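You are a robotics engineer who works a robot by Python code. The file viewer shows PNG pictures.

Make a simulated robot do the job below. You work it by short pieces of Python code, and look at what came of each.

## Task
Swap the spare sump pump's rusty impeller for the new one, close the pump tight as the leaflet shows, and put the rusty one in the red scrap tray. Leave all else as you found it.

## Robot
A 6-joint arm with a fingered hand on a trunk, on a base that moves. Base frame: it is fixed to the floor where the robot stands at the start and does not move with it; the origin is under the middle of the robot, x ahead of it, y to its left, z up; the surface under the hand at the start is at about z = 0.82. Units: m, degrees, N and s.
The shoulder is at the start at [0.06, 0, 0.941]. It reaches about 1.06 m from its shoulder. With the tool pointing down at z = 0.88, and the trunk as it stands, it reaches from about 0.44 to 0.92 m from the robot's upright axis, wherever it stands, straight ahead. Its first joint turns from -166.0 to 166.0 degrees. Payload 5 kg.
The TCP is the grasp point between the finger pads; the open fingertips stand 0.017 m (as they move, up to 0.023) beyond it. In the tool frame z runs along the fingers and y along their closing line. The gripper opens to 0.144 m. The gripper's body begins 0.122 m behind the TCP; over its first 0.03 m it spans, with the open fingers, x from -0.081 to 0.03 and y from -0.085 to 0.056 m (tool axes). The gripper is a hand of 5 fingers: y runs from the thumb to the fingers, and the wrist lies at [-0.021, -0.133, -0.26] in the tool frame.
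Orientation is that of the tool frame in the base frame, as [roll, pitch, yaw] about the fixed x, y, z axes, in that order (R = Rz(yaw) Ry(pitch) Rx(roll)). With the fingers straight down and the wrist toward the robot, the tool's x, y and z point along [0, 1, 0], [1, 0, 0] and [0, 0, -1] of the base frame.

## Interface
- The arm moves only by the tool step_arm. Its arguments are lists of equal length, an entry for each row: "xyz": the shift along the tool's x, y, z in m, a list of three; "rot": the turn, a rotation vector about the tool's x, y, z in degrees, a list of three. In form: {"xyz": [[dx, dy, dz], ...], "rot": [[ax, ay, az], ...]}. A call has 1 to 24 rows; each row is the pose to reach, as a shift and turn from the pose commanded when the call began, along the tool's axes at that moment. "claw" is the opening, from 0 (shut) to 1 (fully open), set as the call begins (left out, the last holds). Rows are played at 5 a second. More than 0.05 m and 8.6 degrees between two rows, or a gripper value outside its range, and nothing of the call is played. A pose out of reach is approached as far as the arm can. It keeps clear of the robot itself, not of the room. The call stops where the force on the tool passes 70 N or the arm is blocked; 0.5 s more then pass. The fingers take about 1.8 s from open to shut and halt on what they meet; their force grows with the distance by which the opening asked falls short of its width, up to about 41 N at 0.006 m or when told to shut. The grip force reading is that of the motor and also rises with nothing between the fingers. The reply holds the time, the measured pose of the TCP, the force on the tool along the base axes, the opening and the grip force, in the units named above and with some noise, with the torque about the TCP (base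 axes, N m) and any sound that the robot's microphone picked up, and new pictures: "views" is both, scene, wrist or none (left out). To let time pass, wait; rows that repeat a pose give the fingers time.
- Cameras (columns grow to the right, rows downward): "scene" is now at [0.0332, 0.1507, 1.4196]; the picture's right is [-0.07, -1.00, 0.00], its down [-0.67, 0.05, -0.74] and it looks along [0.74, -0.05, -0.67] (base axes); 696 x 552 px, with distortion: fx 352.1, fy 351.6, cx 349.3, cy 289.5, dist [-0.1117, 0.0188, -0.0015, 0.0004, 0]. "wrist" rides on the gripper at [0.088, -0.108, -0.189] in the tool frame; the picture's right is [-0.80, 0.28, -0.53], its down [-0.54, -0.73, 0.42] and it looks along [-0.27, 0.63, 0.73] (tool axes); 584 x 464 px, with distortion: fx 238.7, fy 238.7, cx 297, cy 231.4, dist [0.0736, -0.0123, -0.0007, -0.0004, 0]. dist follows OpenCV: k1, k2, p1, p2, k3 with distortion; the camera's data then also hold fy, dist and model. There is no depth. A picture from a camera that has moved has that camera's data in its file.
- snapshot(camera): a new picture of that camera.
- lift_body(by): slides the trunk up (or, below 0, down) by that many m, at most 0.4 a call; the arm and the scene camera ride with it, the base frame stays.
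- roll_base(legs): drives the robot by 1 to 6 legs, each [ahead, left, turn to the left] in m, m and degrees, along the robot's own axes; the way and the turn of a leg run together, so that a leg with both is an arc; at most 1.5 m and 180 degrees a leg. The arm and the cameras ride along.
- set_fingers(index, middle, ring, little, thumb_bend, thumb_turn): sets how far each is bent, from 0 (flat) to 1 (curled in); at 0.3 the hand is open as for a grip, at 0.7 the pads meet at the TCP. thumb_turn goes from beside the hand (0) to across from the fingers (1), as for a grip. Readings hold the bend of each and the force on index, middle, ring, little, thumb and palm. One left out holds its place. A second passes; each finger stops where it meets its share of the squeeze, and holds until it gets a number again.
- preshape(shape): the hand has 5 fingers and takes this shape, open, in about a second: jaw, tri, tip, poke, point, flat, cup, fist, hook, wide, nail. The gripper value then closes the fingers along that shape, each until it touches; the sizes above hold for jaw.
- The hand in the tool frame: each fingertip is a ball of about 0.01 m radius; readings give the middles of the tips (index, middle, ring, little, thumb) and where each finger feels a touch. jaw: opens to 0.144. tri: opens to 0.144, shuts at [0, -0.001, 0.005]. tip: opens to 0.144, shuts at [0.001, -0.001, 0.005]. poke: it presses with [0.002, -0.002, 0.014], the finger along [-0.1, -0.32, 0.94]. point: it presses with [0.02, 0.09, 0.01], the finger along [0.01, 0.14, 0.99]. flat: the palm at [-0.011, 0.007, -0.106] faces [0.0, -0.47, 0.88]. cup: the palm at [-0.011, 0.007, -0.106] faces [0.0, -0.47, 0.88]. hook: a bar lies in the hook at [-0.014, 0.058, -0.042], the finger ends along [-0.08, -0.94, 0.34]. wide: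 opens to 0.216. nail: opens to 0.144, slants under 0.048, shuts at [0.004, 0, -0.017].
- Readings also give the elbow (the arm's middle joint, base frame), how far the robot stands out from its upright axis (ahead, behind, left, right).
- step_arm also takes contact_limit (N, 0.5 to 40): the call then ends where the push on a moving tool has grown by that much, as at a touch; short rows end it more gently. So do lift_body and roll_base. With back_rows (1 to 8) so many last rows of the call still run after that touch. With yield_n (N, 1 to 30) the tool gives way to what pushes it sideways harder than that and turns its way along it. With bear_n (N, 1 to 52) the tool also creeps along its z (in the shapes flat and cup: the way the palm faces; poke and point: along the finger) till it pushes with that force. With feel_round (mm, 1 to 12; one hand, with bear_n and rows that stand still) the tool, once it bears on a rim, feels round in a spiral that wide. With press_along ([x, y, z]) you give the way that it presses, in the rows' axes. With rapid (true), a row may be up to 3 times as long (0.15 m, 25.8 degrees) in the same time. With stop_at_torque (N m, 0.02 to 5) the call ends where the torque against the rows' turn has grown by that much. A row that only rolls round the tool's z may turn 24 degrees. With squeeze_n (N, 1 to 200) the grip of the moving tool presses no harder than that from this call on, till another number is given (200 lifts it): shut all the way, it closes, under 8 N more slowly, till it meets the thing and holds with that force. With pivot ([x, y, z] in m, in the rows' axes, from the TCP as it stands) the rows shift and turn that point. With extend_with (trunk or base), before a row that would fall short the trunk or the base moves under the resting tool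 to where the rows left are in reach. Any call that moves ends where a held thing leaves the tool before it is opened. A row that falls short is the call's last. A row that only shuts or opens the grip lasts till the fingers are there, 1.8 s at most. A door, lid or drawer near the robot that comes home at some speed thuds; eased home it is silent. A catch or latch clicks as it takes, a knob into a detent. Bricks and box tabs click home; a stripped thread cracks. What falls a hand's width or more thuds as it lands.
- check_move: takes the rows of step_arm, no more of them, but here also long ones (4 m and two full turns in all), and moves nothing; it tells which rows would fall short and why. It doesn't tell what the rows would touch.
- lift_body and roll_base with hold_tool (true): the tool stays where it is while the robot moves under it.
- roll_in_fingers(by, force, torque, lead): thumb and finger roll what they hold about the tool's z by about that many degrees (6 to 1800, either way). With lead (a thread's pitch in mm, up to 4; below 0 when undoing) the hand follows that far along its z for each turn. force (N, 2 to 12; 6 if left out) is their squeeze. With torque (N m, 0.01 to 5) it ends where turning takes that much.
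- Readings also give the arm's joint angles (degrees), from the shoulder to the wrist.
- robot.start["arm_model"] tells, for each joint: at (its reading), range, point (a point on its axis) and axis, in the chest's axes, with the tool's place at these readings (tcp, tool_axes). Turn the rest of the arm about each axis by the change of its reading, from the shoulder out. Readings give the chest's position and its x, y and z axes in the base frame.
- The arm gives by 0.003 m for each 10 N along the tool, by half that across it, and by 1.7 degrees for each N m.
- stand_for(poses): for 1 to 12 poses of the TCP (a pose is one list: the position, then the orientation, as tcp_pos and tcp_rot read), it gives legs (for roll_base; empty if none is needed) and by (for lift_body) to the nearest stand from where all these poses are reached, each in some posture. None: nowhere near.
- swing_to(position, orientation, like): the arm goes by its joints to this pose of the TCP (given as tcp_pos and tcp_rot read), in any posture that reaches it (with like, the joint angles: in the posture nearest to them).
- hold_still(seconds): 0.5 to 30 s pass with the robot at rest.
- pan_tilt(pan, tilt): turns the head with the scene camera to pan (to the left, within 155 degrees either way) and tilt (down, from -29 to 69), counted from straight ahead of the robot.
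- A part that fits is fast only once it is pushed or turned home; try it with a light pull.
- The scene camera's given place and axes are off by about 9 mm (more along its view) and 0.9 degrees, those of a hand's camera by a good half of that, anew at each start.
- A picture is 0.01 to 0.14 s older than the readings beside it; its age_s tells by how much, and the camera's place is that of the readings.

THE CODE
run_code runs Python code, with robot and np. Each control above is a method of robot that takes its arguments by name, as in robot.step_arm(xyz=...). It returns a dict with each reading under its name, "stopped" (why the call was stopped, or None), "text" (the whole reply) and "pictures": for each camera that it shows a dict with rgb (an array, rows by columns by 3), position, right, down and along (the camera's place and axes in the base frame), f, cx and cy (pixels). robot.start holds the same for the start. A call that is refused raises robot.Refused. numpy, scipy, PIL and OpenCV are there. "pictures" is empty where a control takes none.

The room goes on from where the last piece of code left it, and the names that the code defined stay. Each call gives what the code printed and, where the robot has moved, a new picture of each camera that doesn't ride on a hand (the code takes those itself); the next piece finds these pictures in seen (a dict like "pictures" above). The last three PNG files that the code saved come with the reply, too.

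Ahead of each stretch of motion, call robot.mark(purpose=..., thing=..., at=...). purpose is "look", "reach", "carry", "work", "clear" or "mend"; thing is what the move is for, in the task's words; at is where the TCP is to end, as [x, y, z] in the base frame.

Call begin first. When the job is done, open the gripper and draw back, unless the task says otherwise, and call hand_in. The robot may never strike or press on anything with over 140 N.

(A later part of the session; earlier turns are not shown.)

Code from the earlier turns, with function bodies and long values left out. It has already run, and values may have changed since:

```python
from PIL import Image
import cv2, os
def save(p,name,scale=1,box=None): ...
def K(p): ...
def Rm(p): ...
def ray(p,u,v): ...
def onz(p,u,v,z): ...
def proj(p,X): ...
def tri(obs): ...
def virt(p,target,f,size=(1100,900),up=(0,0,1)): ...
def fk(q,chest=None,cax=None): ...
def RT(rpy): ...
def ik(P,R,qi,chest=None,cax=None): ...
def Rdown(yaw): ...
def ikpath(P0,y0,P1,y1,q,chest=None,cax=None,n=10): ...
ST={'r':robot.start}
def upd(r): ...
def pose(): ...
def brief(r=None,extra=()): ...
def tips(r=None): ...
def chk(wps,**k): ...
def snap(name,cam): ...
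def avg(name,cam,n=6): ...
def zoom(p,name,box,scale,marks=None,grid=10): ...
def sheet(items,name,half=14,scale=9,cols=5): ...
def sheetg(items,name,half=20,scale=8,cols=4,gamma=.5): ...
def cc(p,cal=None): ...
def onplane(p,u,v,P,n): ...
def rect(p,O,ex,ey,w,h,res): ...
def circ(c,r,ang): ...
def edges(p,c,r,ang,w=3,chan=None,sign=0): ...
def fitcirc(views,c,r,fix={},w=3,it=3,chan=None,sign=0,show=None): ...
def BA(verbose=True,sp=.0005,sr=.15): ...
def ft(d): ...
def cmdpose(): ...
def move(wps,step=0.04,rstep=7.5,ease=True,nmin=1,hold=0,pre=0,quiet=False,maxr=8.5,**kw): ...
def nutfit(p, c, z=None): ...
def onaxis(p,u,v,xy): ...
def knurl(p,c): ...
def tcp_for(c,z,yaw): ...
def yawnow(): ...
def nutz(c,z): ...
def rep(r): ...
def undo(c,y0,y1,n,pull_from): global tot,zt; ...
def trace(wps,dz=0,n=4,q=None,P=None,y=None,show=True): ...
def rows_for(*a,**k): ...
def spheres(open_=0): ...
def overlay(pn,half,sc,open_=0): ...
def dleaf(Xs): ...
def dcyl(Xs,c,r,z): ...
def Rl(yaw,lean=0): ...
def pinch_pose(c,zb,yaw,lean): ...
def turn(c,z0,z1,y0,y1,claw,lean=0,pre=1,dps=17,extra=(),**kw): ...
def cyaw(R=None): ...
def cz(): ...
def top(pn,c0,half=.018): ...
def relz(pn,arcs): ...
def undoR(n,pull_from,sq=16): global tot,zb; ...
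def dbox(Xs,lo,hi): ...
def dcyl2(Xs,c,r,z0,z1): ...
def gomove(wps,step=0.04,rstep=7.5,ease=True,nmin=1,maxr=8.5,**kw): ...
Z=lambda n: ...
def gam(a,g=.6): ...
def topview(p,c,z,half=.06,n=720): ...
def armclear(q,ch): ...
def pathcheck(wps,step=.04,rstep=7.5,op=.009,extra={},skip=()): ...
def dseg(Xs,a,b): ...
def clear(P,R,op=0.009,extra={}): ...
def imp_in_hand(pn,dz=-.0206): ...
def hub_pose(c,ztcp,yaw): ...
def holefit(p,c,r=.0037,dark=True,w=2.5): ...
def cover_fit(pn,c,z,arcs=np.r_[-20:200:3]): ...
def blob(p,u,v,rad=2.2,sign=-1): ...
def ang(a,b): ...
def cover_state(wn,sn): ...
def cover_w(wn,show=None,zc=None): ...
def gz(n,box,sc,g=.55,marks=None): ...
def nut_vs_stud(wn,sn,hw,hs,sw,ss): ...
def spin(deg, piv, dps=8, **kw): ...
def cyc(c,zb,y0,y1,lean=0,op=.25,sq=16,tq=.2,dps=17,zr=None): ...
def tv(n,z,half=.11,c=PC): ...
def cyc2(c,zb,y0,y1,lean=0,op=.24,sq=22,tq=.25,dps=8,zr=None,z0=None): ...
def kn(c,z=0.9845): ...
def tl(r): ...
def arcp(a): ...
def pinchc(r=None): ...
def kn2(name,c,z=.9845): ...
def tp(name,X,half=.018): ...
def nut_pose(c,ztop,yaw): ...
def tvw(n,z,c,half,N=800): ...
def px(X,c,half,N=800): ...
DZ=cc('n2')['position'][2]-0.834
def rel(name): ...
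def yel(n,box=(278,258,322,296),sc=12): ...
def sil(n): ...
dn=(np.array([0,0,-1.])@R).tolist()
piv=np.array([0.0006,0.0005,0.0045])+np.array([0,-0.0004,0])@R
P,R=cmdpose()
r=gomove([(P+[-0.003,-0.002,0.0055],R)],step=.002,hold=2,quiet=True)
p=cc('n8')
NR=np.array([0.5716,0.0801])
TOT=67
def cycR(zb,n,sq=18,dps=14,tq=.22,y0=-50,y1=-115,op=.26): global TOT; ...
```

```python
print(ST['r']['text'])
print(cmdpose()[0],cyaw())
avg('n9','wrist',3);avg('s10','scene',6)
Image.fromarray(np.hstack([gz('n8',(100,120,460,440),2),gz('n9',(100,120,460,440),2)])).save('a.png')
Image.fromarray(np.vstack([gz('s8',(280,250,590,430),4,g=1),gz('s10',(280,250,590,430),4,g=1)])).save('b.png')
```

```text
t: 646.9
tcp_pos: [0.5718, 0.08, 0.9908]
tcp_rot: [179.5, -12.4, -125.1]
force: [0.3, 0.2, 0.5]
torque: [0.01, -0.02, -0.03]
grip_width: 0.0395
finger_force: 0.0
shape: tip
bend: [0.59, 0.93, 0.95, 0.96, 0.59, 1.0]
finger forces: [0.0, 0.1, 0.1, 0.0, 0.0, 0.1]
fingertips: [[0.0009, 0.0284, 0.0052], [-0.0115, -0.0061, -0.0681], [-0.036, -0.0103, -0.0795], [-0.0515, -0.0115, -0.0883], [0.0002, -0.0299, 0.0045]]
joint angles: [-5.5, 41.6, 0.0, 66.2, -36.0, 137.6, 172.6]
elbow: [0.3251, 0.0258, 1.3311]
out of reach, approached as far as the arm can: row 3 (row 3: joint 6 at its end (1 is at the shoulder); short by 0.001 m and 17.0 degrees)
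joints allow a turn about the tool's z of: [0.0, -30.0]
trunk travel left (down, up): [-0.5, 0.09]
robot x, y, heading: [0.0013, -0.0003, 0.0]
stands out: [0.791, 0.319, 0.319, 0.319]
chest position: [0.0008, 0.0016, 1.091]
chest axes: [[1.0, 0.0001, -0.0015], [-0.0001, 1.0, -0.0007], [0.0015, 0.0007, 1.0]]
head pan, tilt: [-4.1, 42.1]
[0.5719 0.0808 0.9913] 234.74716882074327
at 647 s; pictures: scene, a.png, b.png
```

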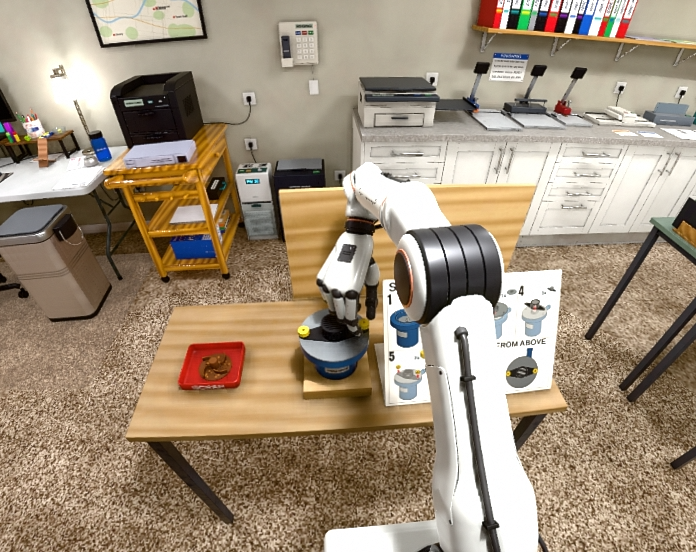

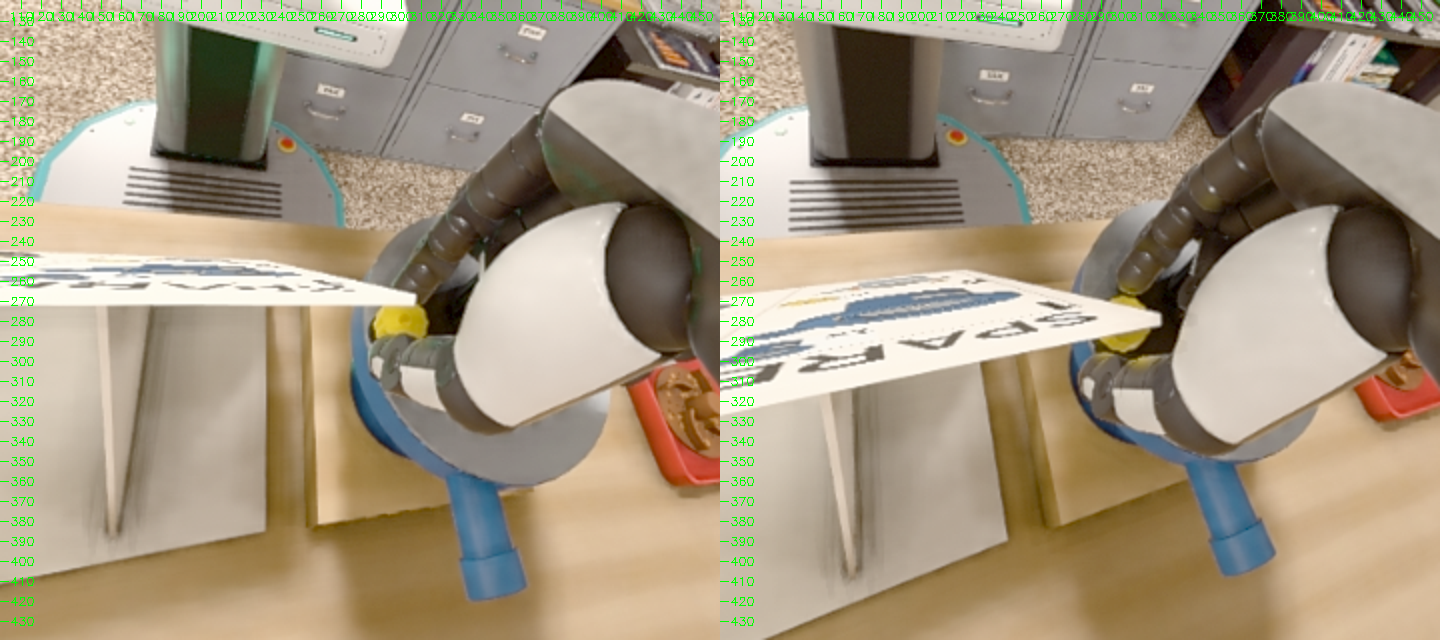

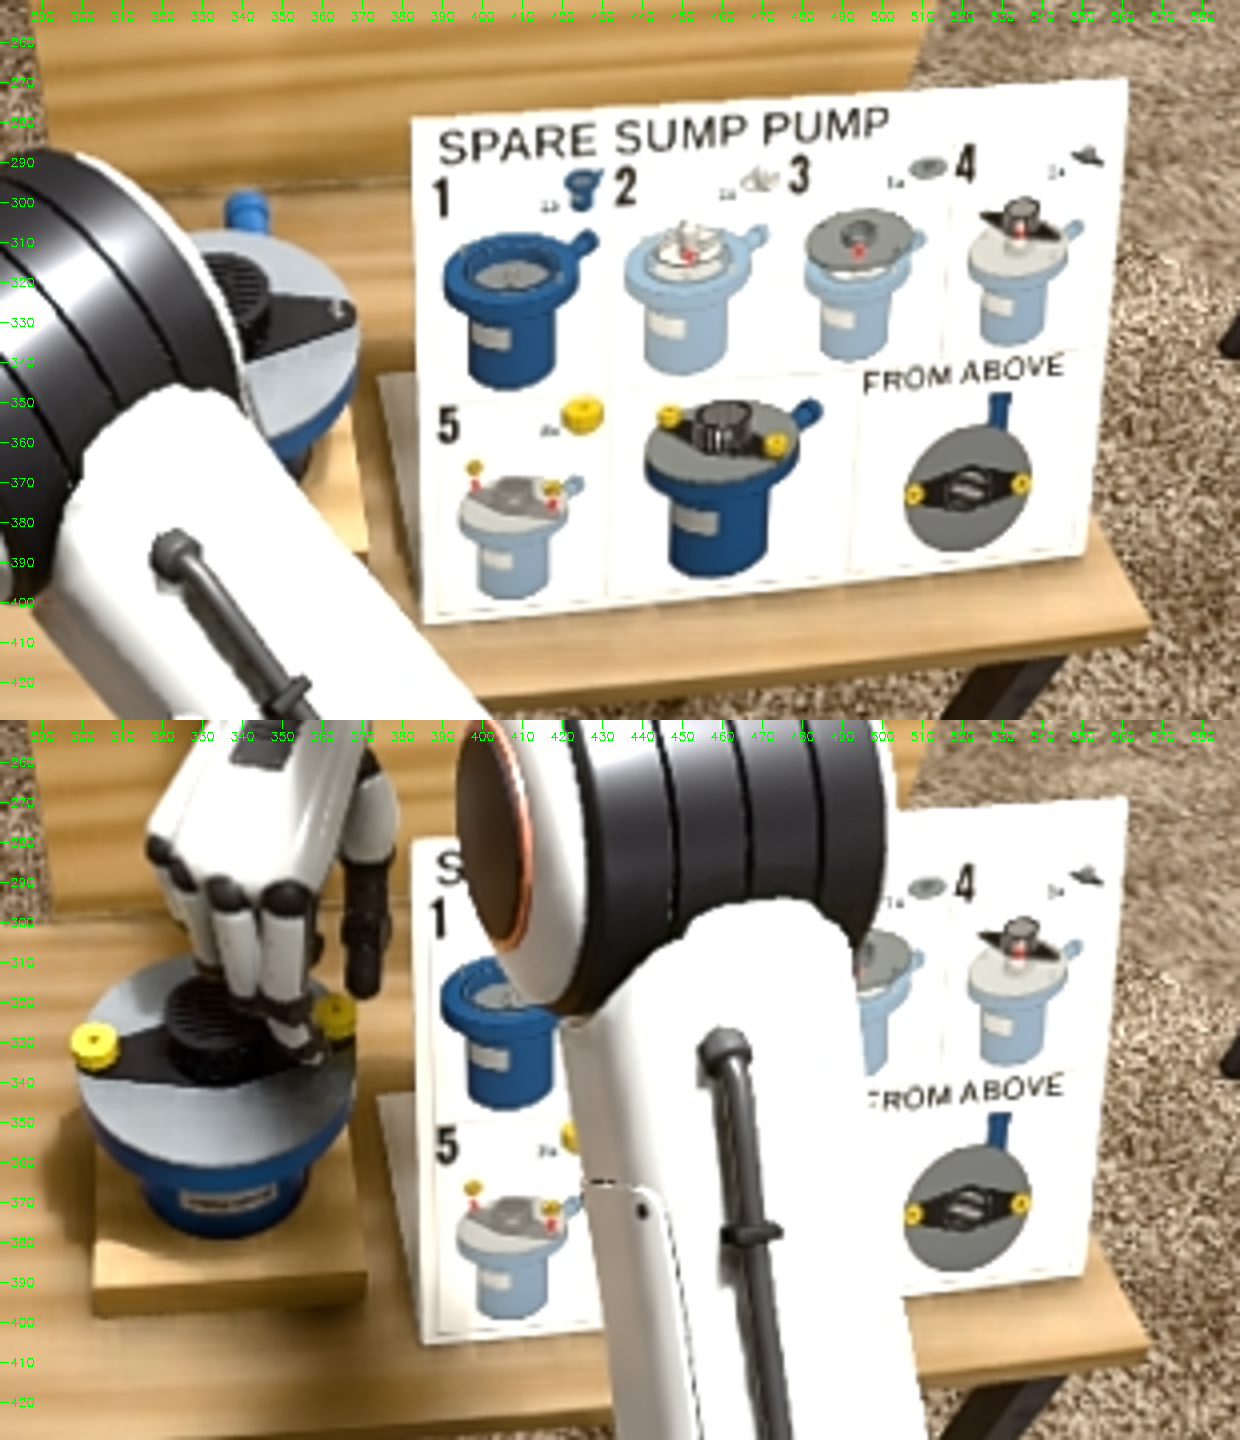

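```python
def cyaw(R=None):
    R=cmdpose()[1] if R is None else R;return (np.degrees(np.arctan2(R[1,1],R[0,1]))+90+180)%360-180
_turn=turn
def turn(c,z0,z1,y0,y1,*a,**k):
    assert abs(y1-y0)<115 and abs(y0-cyaw())<12,(y0,y1,cyaw())
    return _turn(c,z0,z1,y0,y1,*a,**k)
print(cyaw())
def cycR(zb,n,sq=18,dps=14,tq=.22,y0=-50,y1=-115,op=.26):
    global TOT
    for i in range(n):
        r=turn(NR,min(cz(),zb+.002),zb+.0004,cyaw(),y0,op,lean=12,dps=18,pre=1 if ST['r']['finger_force']>2 else 0);a=r
        p=cc(avg('tmp','wrist',2));zt=max(0.9845,0.9885-TOT/360*.001)
        try: u,v=nutfit(p,[*NR,zt]);X=onz(p,u,v,zt);kk=tuple(map(float,knurl(p,X)[12]))
        except Exception as e: print('no fit');return r
        if r['stopped'] or np.linalg.norm(r['force'])>3.5 or np.linalg.norm(X[:2]-NR)>.004: rep(r);tl(r);print('check',X);return r
        r=turn(NR,zb,zb,y0,y1,0,lean=12,dps=dps,squeeze_n=sq,stop_at_torque=tq);TOT+=y0-y1
        print(TOT,r['t'],'open F',a['force'],'z',a['tcp_pos'][2],'nut',X[:2].round(4),kk,'| F',r['force'],'Tz',r['torque'][2],'w',r['grip_width'],pinchc(),r['fingertips'][0][0],r['fingertips'][4][0],r['stopped'] or '')
        if r['stopped'] or np.linalg.norm(r['force'])>7 or r['torque'][2]>.11: tl(r);return r
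    return r
robot.mark(purpose='work',thing='second thumb nut',at=[0.572,0.081,0.989])
r=cycR(0.9848,3)
avg('n9','wrist',3);Image.fromarray(np.hstack([gz('tmp',(260,240,340,320),8),gz('n9',(260,240,340,320),8)])).save('a.png')
```

```text
-125.25283117925676
132 651.7 open F [0.1, 0.0, -0.5] z 0.9897 nut [0.5714 0.082 ] (2.1, 20.9) | F [-0.2, 1.6, -0.3] Tz 0.01 w 0.0188 [0.5728 0.0788 0.9842] 0.0026 -0.0011 
197 657.1 open F [-0.2, -0.6, -0.8] z 0.9898 nut [0.5696 0.0813] (2.5, 21.2) | F [-1.9, 0.4, -0.1] Tz -0.02 w 0.0164 [0.5719 0.0793 0.9849] 0.0022 -0.0015 
262 662.2 open F [-0.1, 0.6, 0.1] z 0.9892 nut [0.5721 0.0823] (2.0, 20.6) | F [-2.4, -0.1, -0.8] Tz 0.0 w 0.0169 [0.5714 0.0805 0.9842] 0.0023 -0.0006
at 662 s; pictures: scene, a.png
```

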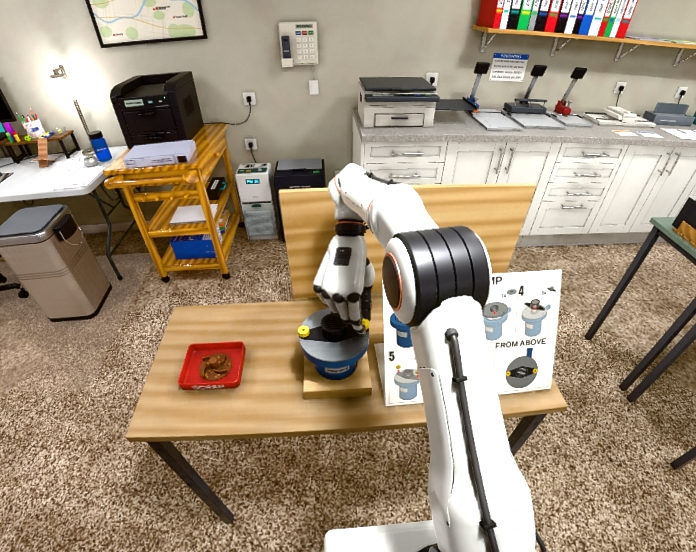

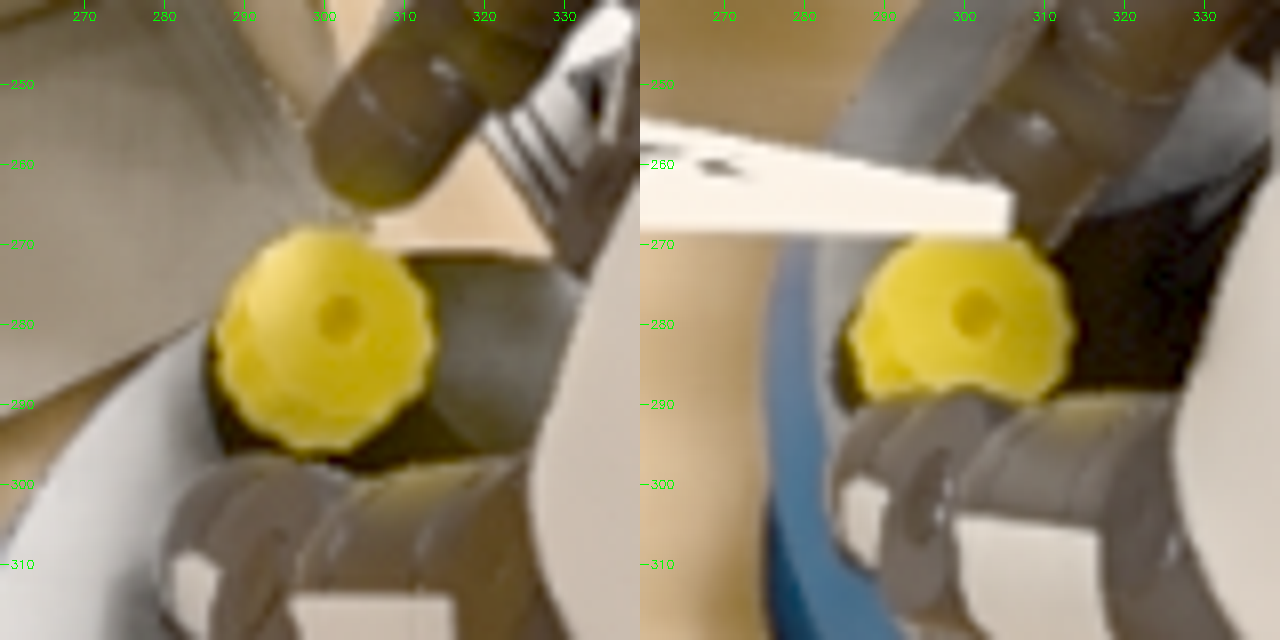

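```python
NR=np.array([0.5712,0.0805])
r=cycR(0.9845,9)
avg('n9','wrist',3);Image.fromarray(np.hstack([gz('tmp',(260,240,340,320),8),gz('n9',(260,240,340,320),8)])).save('a.png')
```

```text
327 667.4 open F [-0.1, -0.1, -0.8] z 0.9891 nut [0.5721 0.0819] (2.1, 21.2) | F [1.2, -0.6, -0.2] Tz 0.0 w 0.0159 [0.5719 0.0794 0.9839] 0.0012 0.0005 
392 672.7 open F [0.1, 0.7, 0.7] z 0.9893 nut [0.5721 0.0804] (1.9, 19.7) | F [-1.6, -0.9, -0.6] Tz 0.03 w 0.0178 [0.5723 0.0788 0.9837] 0.003 -0.0003 
457 677.8 open F [0.7, 0.5, -0.8] z 0.9891 nut [0.5719 0.0806] (2.4, 20.3) | F [-1.6, -1.1, -0.2] Tz 0.02 w 0.0206 [0.5724 0.0802 0.9841] 0.0013 0.0004 
522 683.1 open F [0.0, 0.3, -0.3] z 0.9888 nut [0.5717 0.0814] (1.8, 18.5) | F [-3.1, 0.5, 0.6] Tz 0.03 w 0.0192 [0.5715 0.0799 0.9825] 0.002 -0.0002 
587 688.3 open F [1.2, -1.2, 0.4] z 0.9882 nut [0.5718 0.0812] (2.1, 19.3) | F [-1.5, 0.8, 0.1] Tz 0.02 w 0.0182 [0.5718 0.0797 0.9834] 0.0021 -0.0009 
652 693.6 open F [-0.4, 0.0, 0.0] z 0.9901 nut [0.5708 0.081 ] (2.1, 19.9) | F [1.2, -1.1, 0.1] Tz 0.01 w 0.02 [0.5727 0.0796 0.9841] 0.0015 -0.0005 
717 698.7 open F [-0.8, -0.9, 0.7] z 0.9887 nut [0.5724 0.0806] (2.4, 22.1) | F [-0.5, 0.3, 0.6] Tz 0.06 w 0.0169 [0.5719 0.0795 0.9843] 0.0026 0.0004 
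782 703.6 open F [0.1, -0.3, 0.2] z 0.9893 nut [0.5727 0.0809] (2.2, 21.7) | F [-1.6, 2.3, -0.4] Tz 0.01 w 0.0177 [0.5719 0.0817 0.985 ] 0.0013 -0.0013 
847 709.1 open F [-0.2, -0.7, -0.5] z 0.9891 nut [0.5713 0.0804] (1.8, 21.6) | F [1.0, -0.7, -0.4] Tz 0.0 w 0.0209 [0.5727 0.081  0.9853] 0.0019 -0.0002
at 709 s; pictures: scene, a.png
```

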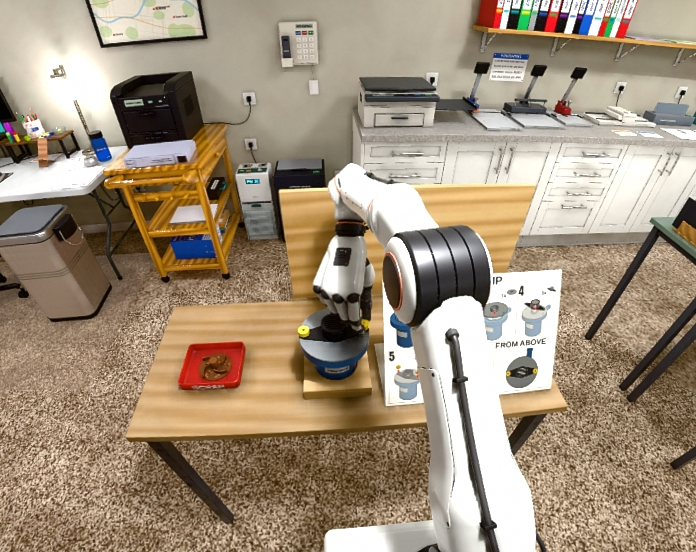

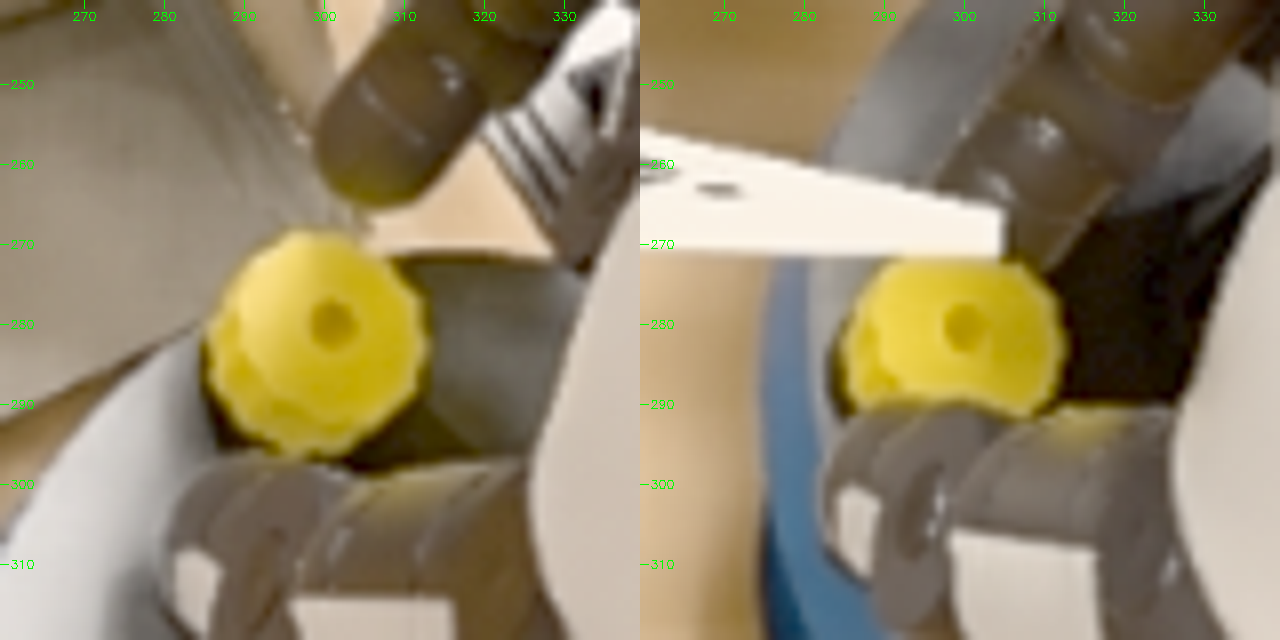

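```python
NR=np.array([0.5714,0.0805]);TOT=790
r=cycR(0.9836,9,y0=-52,y1=-115)
avg('n9','wrist',3);Image.fromarray(np.hstack([gz('tmp',(260,240,340,320),8),gz('n9',(260,240,340,320),8)])).save('a.png')
```

```text
853 714.4 open F [0.9, -0.5, 0.4] z 0.9876 nut [0.5718 0.0809] (2.2, 20.1) | F [-2.9, -0.9, 0.1] Tz 0.04 w 0.0198 [0.5711 0.0796 0.9823] 0.0019 0.0003 
916 719.5 open F [-0.1, 0.8, -0.3] z 0.9881 nut [0.5722 0.0813] (2.4, 20.7) | F [-0.6, 0.6, -0.5] Tz 0.06 w 0.0174 [0.5722 0.0795 0.9828] 0.0008 0.0002 
979 725.0 open F [0.5, 0.7, 0.0] z 0.9885 nut [0.5717 0.0802] (2.3, 20.4) | F [-2.3, -1.4, 0.4] Tz 0.02 w 0.0188 [0.5715 0.0812 0.9827] 0.0006 -0.0009 
1042 730.1 open F [-0.5, 0.3, -0.5] z 0.9889 nut [0.5731 0.0809] (1.8, 22.6) | F [0.1, -0.1, 0.5] Tz 0.07 w 0.0165 [0.5724 0.0812 0.9839] 0.0006 -0.0008 
1105 735.1 open F [1.0, -1.9, 0.3] z 0.9874 nut [0.5727 0.0807] (1.7, 22.9) | F [-0.6, 1.2, 0.6] Tz 0.09 w 0.0192 [0.5719 0.0807 0.9823] 0.0007 -0.0019 
1168 740.4 open F [-0.3, 0.5, 0.5] z 0.9901 nut [0.5718 0.0797] (1.8, 25.1) | F [2.0, -0.8, 0.4] Tz 0.0 w 0.0195 [0.5712 0.0795 0.9833] 0.0025 0.0002 
1231 745.4 open F [0.1, 0.5, 0.2] z 0.9887 nut [0.5716 0.0813] (2.2, 24.0) | F [-1.5, 1.7, -0.7] Tz 0.05 w 0.0152 [0.5727 0.0805 0.9819] 0.001 -0.0013 
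1294 750.5 open F [0.6, 1.2, -1.2] z 0.9889 nut [0.5725 0.0801] (2.4, 23.6) | F [2.5, -2.1, -0.6] Tz 0.06 w 0.0201 [0.5711 0.0792 0.9839] 0.0004 0.0007 
1357 755.6 open F [-0.1, 0.3, 0.5] z 0.9879 nut [0.5718 0.082 ] (1.9, 22.3) | F [-0.3, -0.8, 0.6] Tz 0.0 w 0.0183 [0.5716 0.079  0.9836] 0.002 0.0003
at 756 s; pictures: scene, a.png
```

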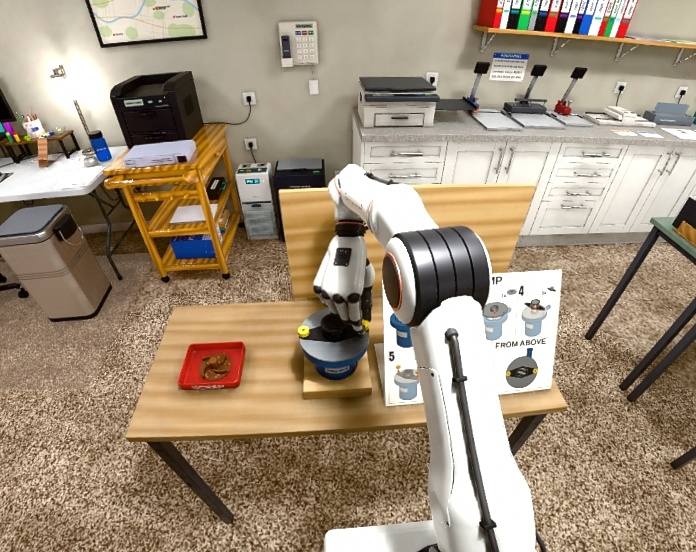

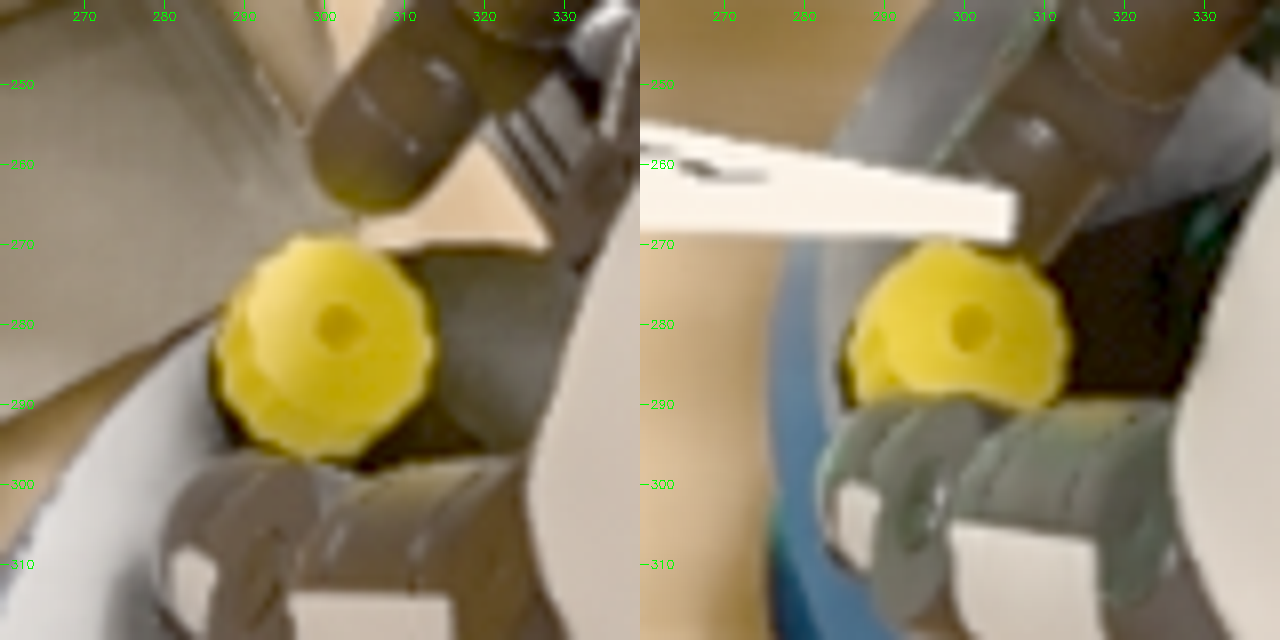

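```python
TOT=1330
r=cycR(0.983,4,y0=-53,y1=-115,sq=25,dps=8,tq=.2)
avg('n9','wrist',3);Image.fromarray(np.hstack([gz('tmp',(260,240,340,320),8),gz('n9',(260,240,340,320),8)])).save('a.png')
```

```text
1392 761.3 open F [-0.1, 0.2, 0.2] z 0.9884 nut [0.5708 0.0816] (2.0, 23.1) | F [-0.3, 1.2, 0.3] Tz 0.02 w 0.018 [0.5715 0.08   0.983 ] 0.0028 0.0006 
1454 767.0 open F [-0.3, 0.0, 0.6] z 0.9866 nut [0.5708 0.0797] (1.7, 25.6) | F [-5.6, -5.1, 1.1] Tz 0.0 w 0.0165 [0.5692 0.0737 0.9824] 0.0007 0.0076 
   ['touch: [[0.0009, 0.0093, 0.005], -, -, -, [0.0049, -0.0123, 0.0033]]'] [0.0007, 0.0157, 0.0053] [0.0076, -0.0198, 0.0042]
at 767 s; pictures: scene, a.png
```

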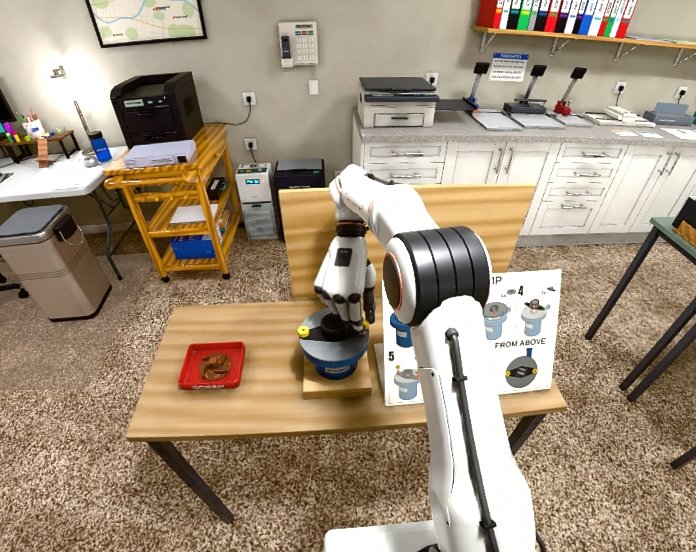

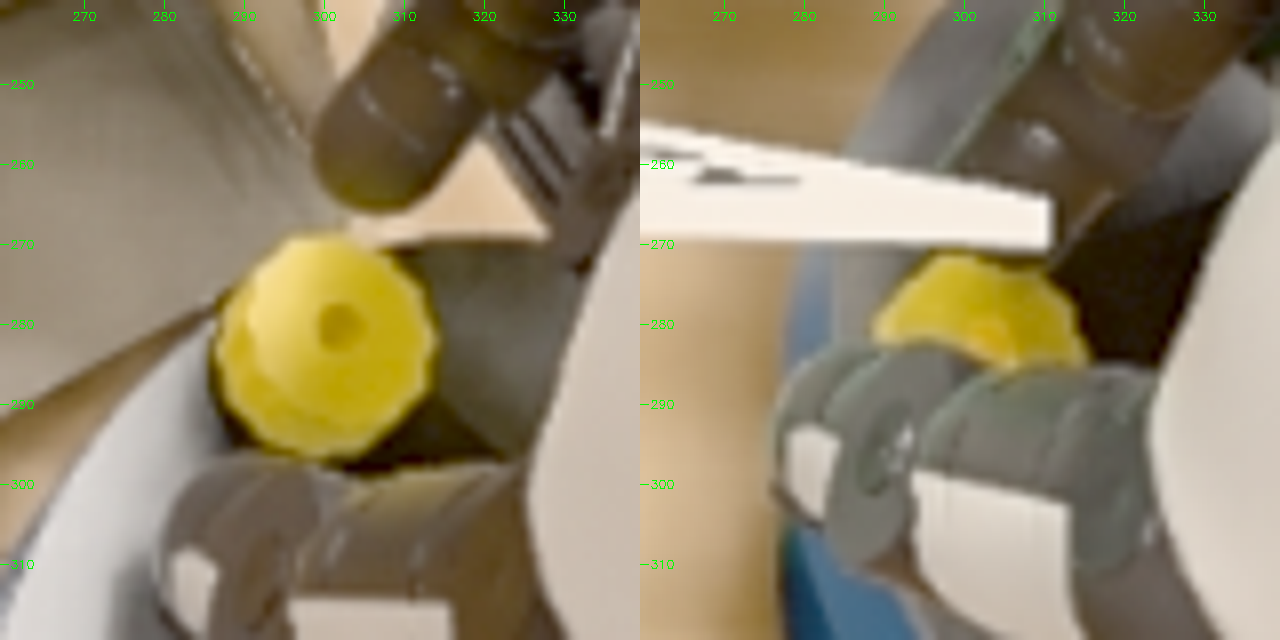

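```python
TOT=1430
r=cycR(0.983,3,y0=-58,y1=-116,sq=25,dps=8,tq=.2)
avg('n9','wrist',3);Image.fromarray(np.hstack([gz('tmp',(260,240,340,320),8),gz('n9',(260,240,340,320),8)])).save('a.png')
```

```text
1488 773.7 open F [0.0, 0.8, 0.5] z 0.9875 nut [0.5718 0.0815] (1.9, 3.3) | F [2.3, 1.0, 0.2] Tz -0.02 w 0.0148 [0.5738 0.08   0.9846] 0.0021 -0.0011 
1546 779.7 open F [-0.2, -0.2, 0.2] z 0.9877 nut [0.573  0.0826] (1.9, 21.5) | F [-0.7, -4.4, 3.4] Tz 0.06 w 0.0127 [0.5736 0.0802 0.9849] 0.0063 -0.0102 
1604 786.0 open F [0.0, -1.0, 0.0] z 0.9882 nut [0.573  0.0823] (1.8, 18.3) | F [0.5, 0.1, 0.0] Tz 0.07 w 0.0156 [0.5742 0.08   0.9842] 0.0019 -0.0027
at 786 s; pictures: scene, a.png
```

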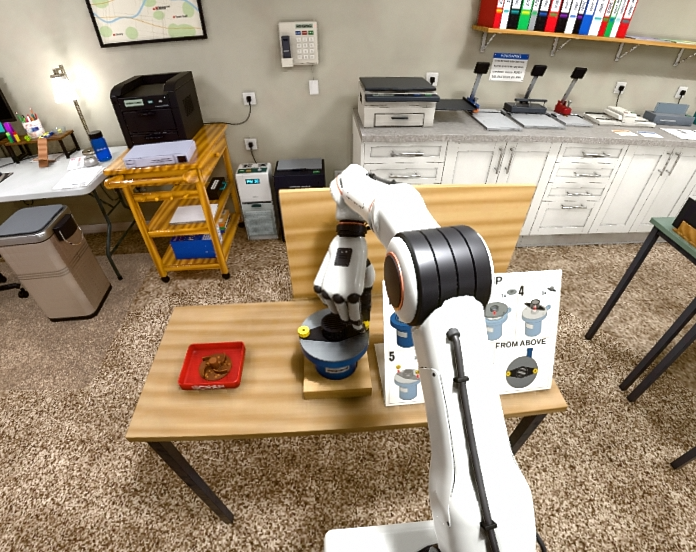

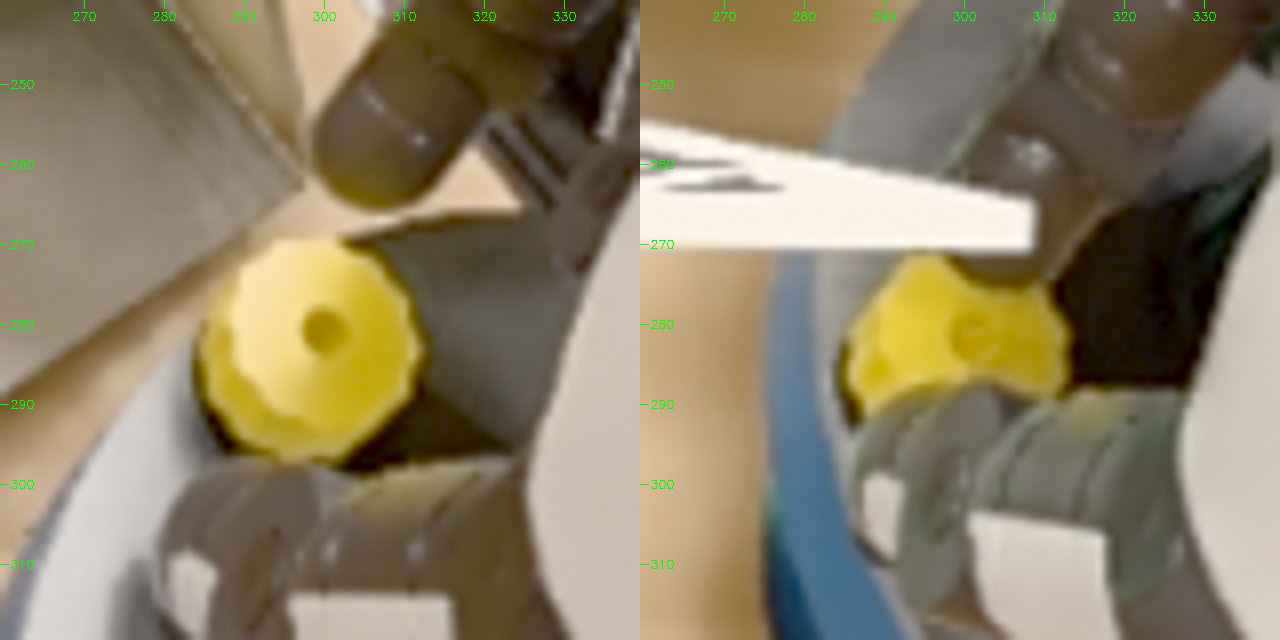

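```python
NR=np.array([0.573,0.081])
r=turn(NR,0.9835,0.982,cyaw(),-62,.28,lean=12,dps=14);rep(r);tl(r)
p=cc(avg('q0','wrist',6));u,v=nutfit(p,[*NR,.9845]);X=onz(p,u,v,.9845);print(X,knurl(p,X)[12],pinchc())
L=onz(p,*blob(p,*proj(p,[0.563,0.216,0.9845])[0],rad=3.2),.9845);print('left',L,np.linalg.norm(L-X))
Image.fromarray(np.hstack([gz('q0',(260,240,340,320),8),cv2.resize(gz('q0',(200,230,430,460),3),(640,640))])).save('a.png')
```

```text
788.8 None [0.5713, 0.0807, 0.9869] -62.0 F [-0.7, -0.2, -0.2] Tz 0.01 w 0.043 0.0 0.0 
   [] [-0.0009, 0.0302, 0.0048] [-0.0009, -0.0321, 0.0041]
[0.5712 0.0829 0.9845] (np.float64(1.9), np.float64(6.0)) [0.5722 0.0811 0.9824]
left [0.5613 0.2171 0.9845] 0.13454246301982173
at 789 s; pictures: scene, a.png
```

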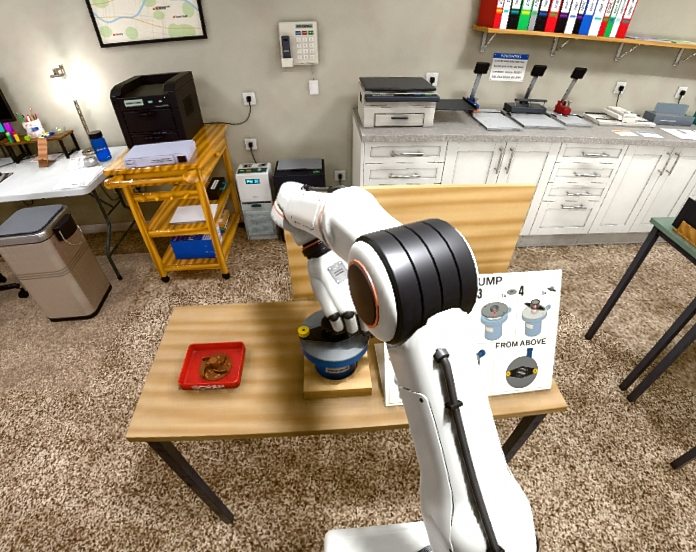

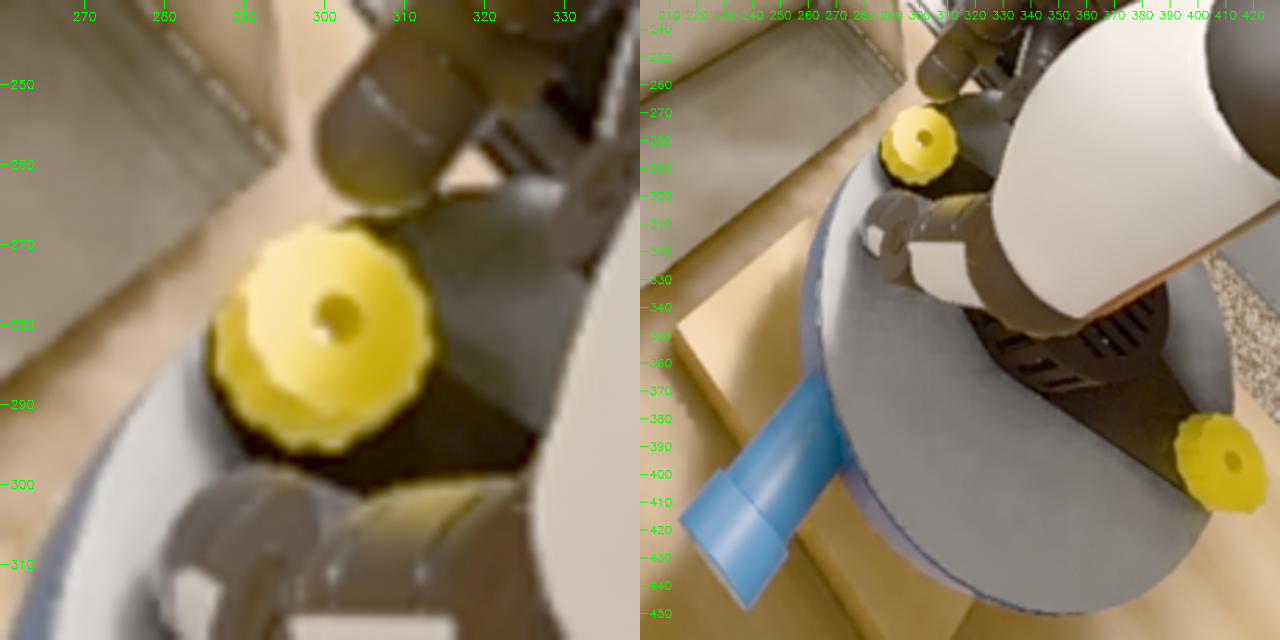

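```python
NR=np.array([0.5725,0.0815])
r=turn(NR,0.9818,0.9816,-62,-88,0,lean=12,dps=3.5,pre=3,squeeze_n=200,stop_at_torque=.25);rep(r);tl(r);print(r['torque'],pinchc())
avg('q1','wrist',4);Image.fromarray(gz('q1',(260,240,340,320),8)).save('a.png')
```

```text
792.9 None [0.572, 0.079, 0.9868] -87.8 F [3.0, -4.2, 0.3] Tz 0.22 w 0.0197 38.6 40.2 
   ['touch: [[0.0006, 0.01, 0.0038], -, -, -, [-0.0041, -0.0121, 0.0019]]'] [0.0019, 0.0173, 0.0042] [-0.0054, -0.0198, 0.0023]
[0.0, -0.14, 0.22] [0.5732 0.0801 0.9832]
at 793 s; pictures: scene, a.png
```

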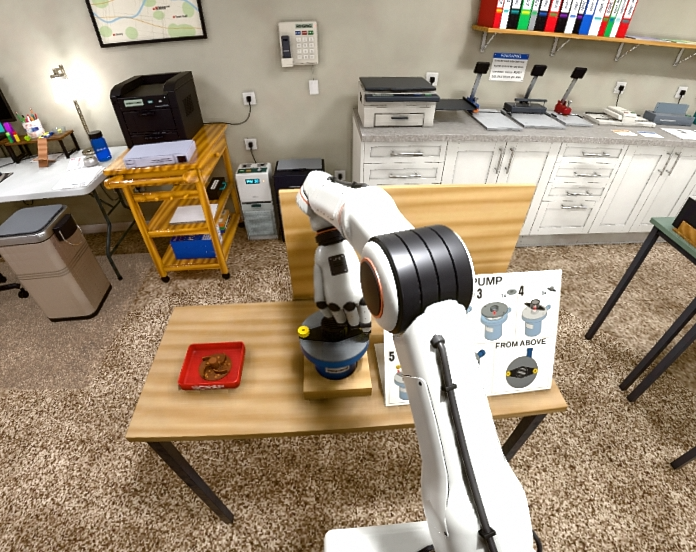

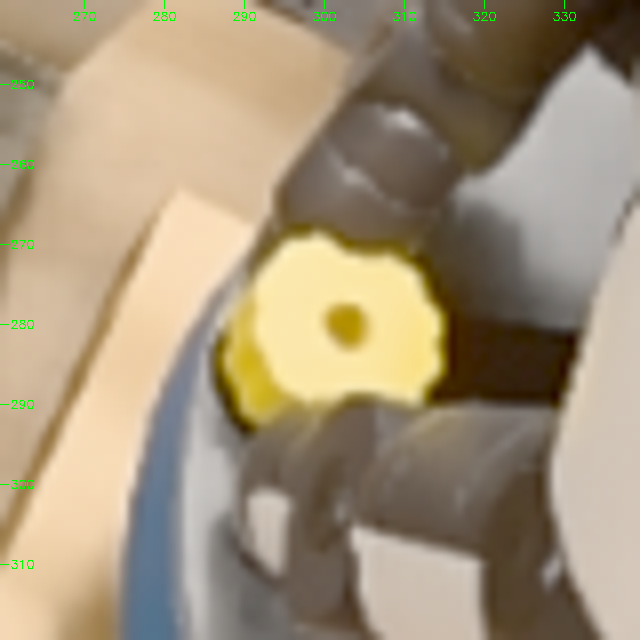

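```python
p=cc('q1');u,v=nutfit(p,[*NR,.9845]);X=onz(p,u,v,.9845);print(X,knurl(p,X)[12])
r=gomove([pinch_pose([0.573,0.0812],0.9814,-97,12)],step=.002,rstep=2,claw=0,squeeze_n=200,stop_at_torque=.09,hold=2,quiet=True);rep(r);tl(r);print(r['torque'],pinchc())
p=cc(avg('q2','wrist',4));u,v=nutfit(p,[*NR,.9845]);X=onz(p,u,v,.9845);print(X,knurl(p,X)[12])
Image.fromarray(np.hstack([tp(n,onz(cc(n),*nutfit(cc(n),[*NR,.9845]),.9845)) for n in ('q0','q1','q2')])).save('a.png')
```

```text
[0.5737 0.0807 0.9845] (np.float64(1.4), np.float64(3.6))
794.7 None [0.5714, 0.0816, 0.9864] -96.4 F [0.9, -0.4, 0.0] Tz 0.23 w 0.0196 37.8 39.1 
   ['touch: [[0.0007, 0.0113, 0.005], -, -, -, [-0.0003, -0.0129, 0.0032]]'] [0.0019, 0.0173, 0.0042] [-0.0027, -0.0197, 0.0028]
[-0.01, 0.01, 0.23] [0.5726 0.0811 0.9829]
[0.5735 0.082  0.9845] (np.float64(0.2), np.float64(21.6))
at 795 s; pictures: scene, a.png
```

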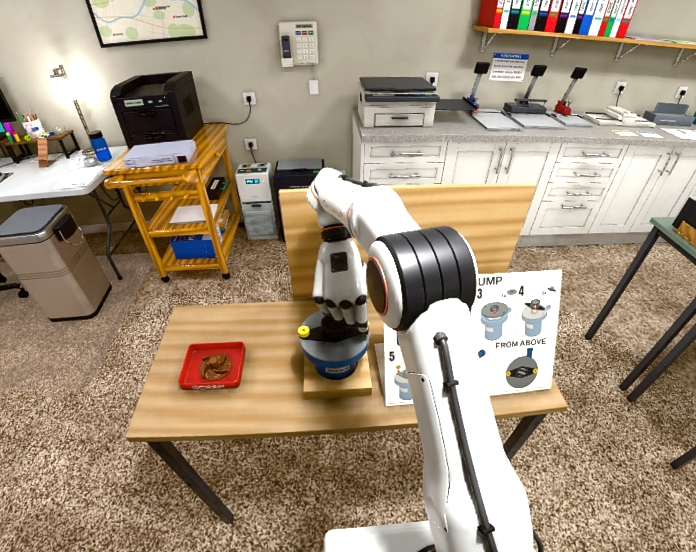

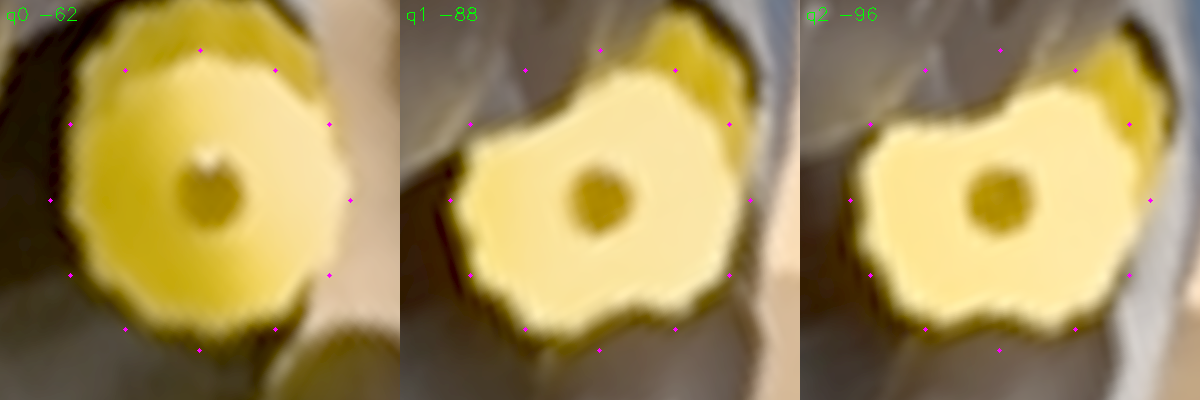

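```python
r=gomove([pinch_pose([0.5733,0.0815],0.9812,-109,12)],step=.002,rstep=2,claw=0,squeeze_n=200,stop_at_torque=.09,hold=2,quiet=True);rep(r);tl(r);print(r['torque'],pinchc())
p=cc(avg('q3','wrist',4));u,v=nutfit(p,[*NR,.9845]);X=onz(p,u,v,.9845);print(X,knurl(p,X)[12])
Image.fromarray(np.hstack([tp(n,onz(cc(n),*nutfit(cc(n),[*NR,.9845]),.9845)) for n in ('q1','q2','q3')])).save('a.png')
```

```text
797.2 stopped in row 10: the held thing left the tool; the commanded pose is now the measured one [0.5676, 0.084, 0.9853] -109.4 F [-9.0, -0.6, 0.6] Tz -0.08 w 0.0101 0.0 0.0 
   [] [0.0023, 0.002, 0.001] [0.0182, 0.0105, -0.0079]
[0.01, -0.02, -0.08] [0.5586 0.0773 0.9909]
[0.5689 0.0762 0.9845] (np.float64(0.9), np.float64(2.6))
at 797 s; pictures: scene, a.png
```

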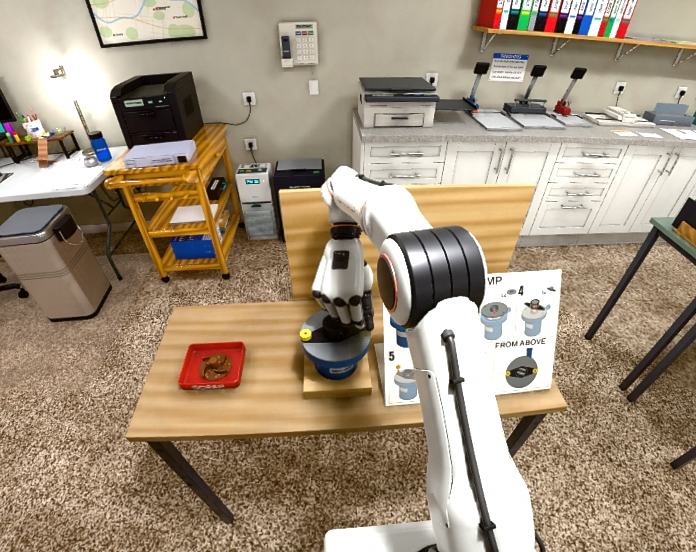

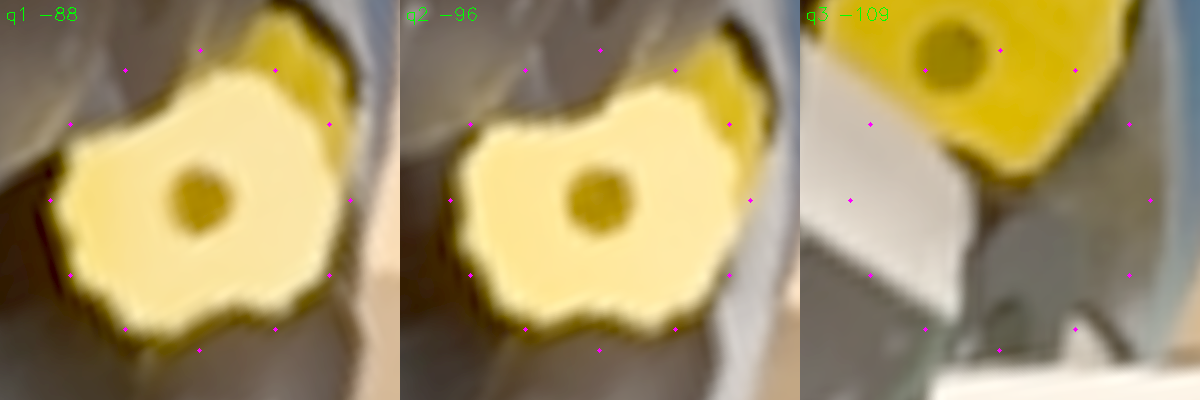

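```python
print(ST['r']['text']);print(cmdpose()[0],tips())
avg('s11','scene',6)
Image.fromarray(np.hstack([gz('q2',(220,200,420,400),4),gz('q3',(220,200,420,400),4)])).save('a.png')
Image.fromarray(np.hstack([gz('s10',(280,270,410,410),6),gz('s11',(280,270,410,410),6)])).save('b.png')
p=cc('q3');u,v=nutfit(p,[0.582,0.081,.9845]);print(onz(p,u,v,.9845))
p=cc('s11');u,v=blob(p,*proj(p,[0.55,0.213,0.9845])[0],rad=1.6);print('left',onz(p,u,v,.9845))
```

```text
t: 797.2
tcp_pos: [0.5676, 0.084, 0.9853]
tcp_rot: [179.7, -12.3, -109.4]
force: [-9.0, -0.6, 0.6]
mean force: [-11.77, 0.58, -0.14]
torque: [0.01, -0.02, -0.08]
grip_width: 0.0101
finger_force: 41.4
shape: tip
bend: [0.72, 1.0, 1.0, 1.0, 0.76, 0.97]
finger forces: [0.0, 0.0, 0.0, 0.0, 0.0, 0.0]
fingertips: [[0.0023, 0.002, 0.001], [-0.0117, -0.0028, -0.084], [-0.0357, -0.0062, -0.0925], [-0.0529, -0.0082, -0.1003], [0.0182, 0.0105, -0.0079]]
joint angles: [-9.5, 42.1, 0.0, 66.2, -46.2, 141.5, 158.1]
elbow: [0.3223, 0.0445, 1.3288]
joints allow a turn about the tool's z of: [10.0, -210.0]
trunk travel left (down, up): [-0.5, 0.09]
robot x, y, heading: [0.0013, -0.0003, 0.0]
stands out: [0.785, 0.319, 0.319, 0.319]
chest position: [0.0018, 0.0004, 1.0907]
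chest axes: [[1.0, -0.0001, -0.0008], [0.0001, 1.0, -0.0007], [0.0008, 0.0007, 1.0]]
head pan, tilt: [-4.1, 42.1]
stopped in row 10: the held thing left the tool; the commanded pose is now the measured one
[0.5695 0.083  0.9749] [[0.5649 0.0823 0.9848]
 [0.5804 0.1106 1.0649]
 [0.592  0.1333 1.068 ]
 [0.6001 0.15   1.072 ]
 [0.5524 0.0723 0.9969]]
[0.5819 0.0806 0.9845]
left [0.5517 0.2114 0.9845]
at 798 s; pictures: scene, a.png, b.png
```

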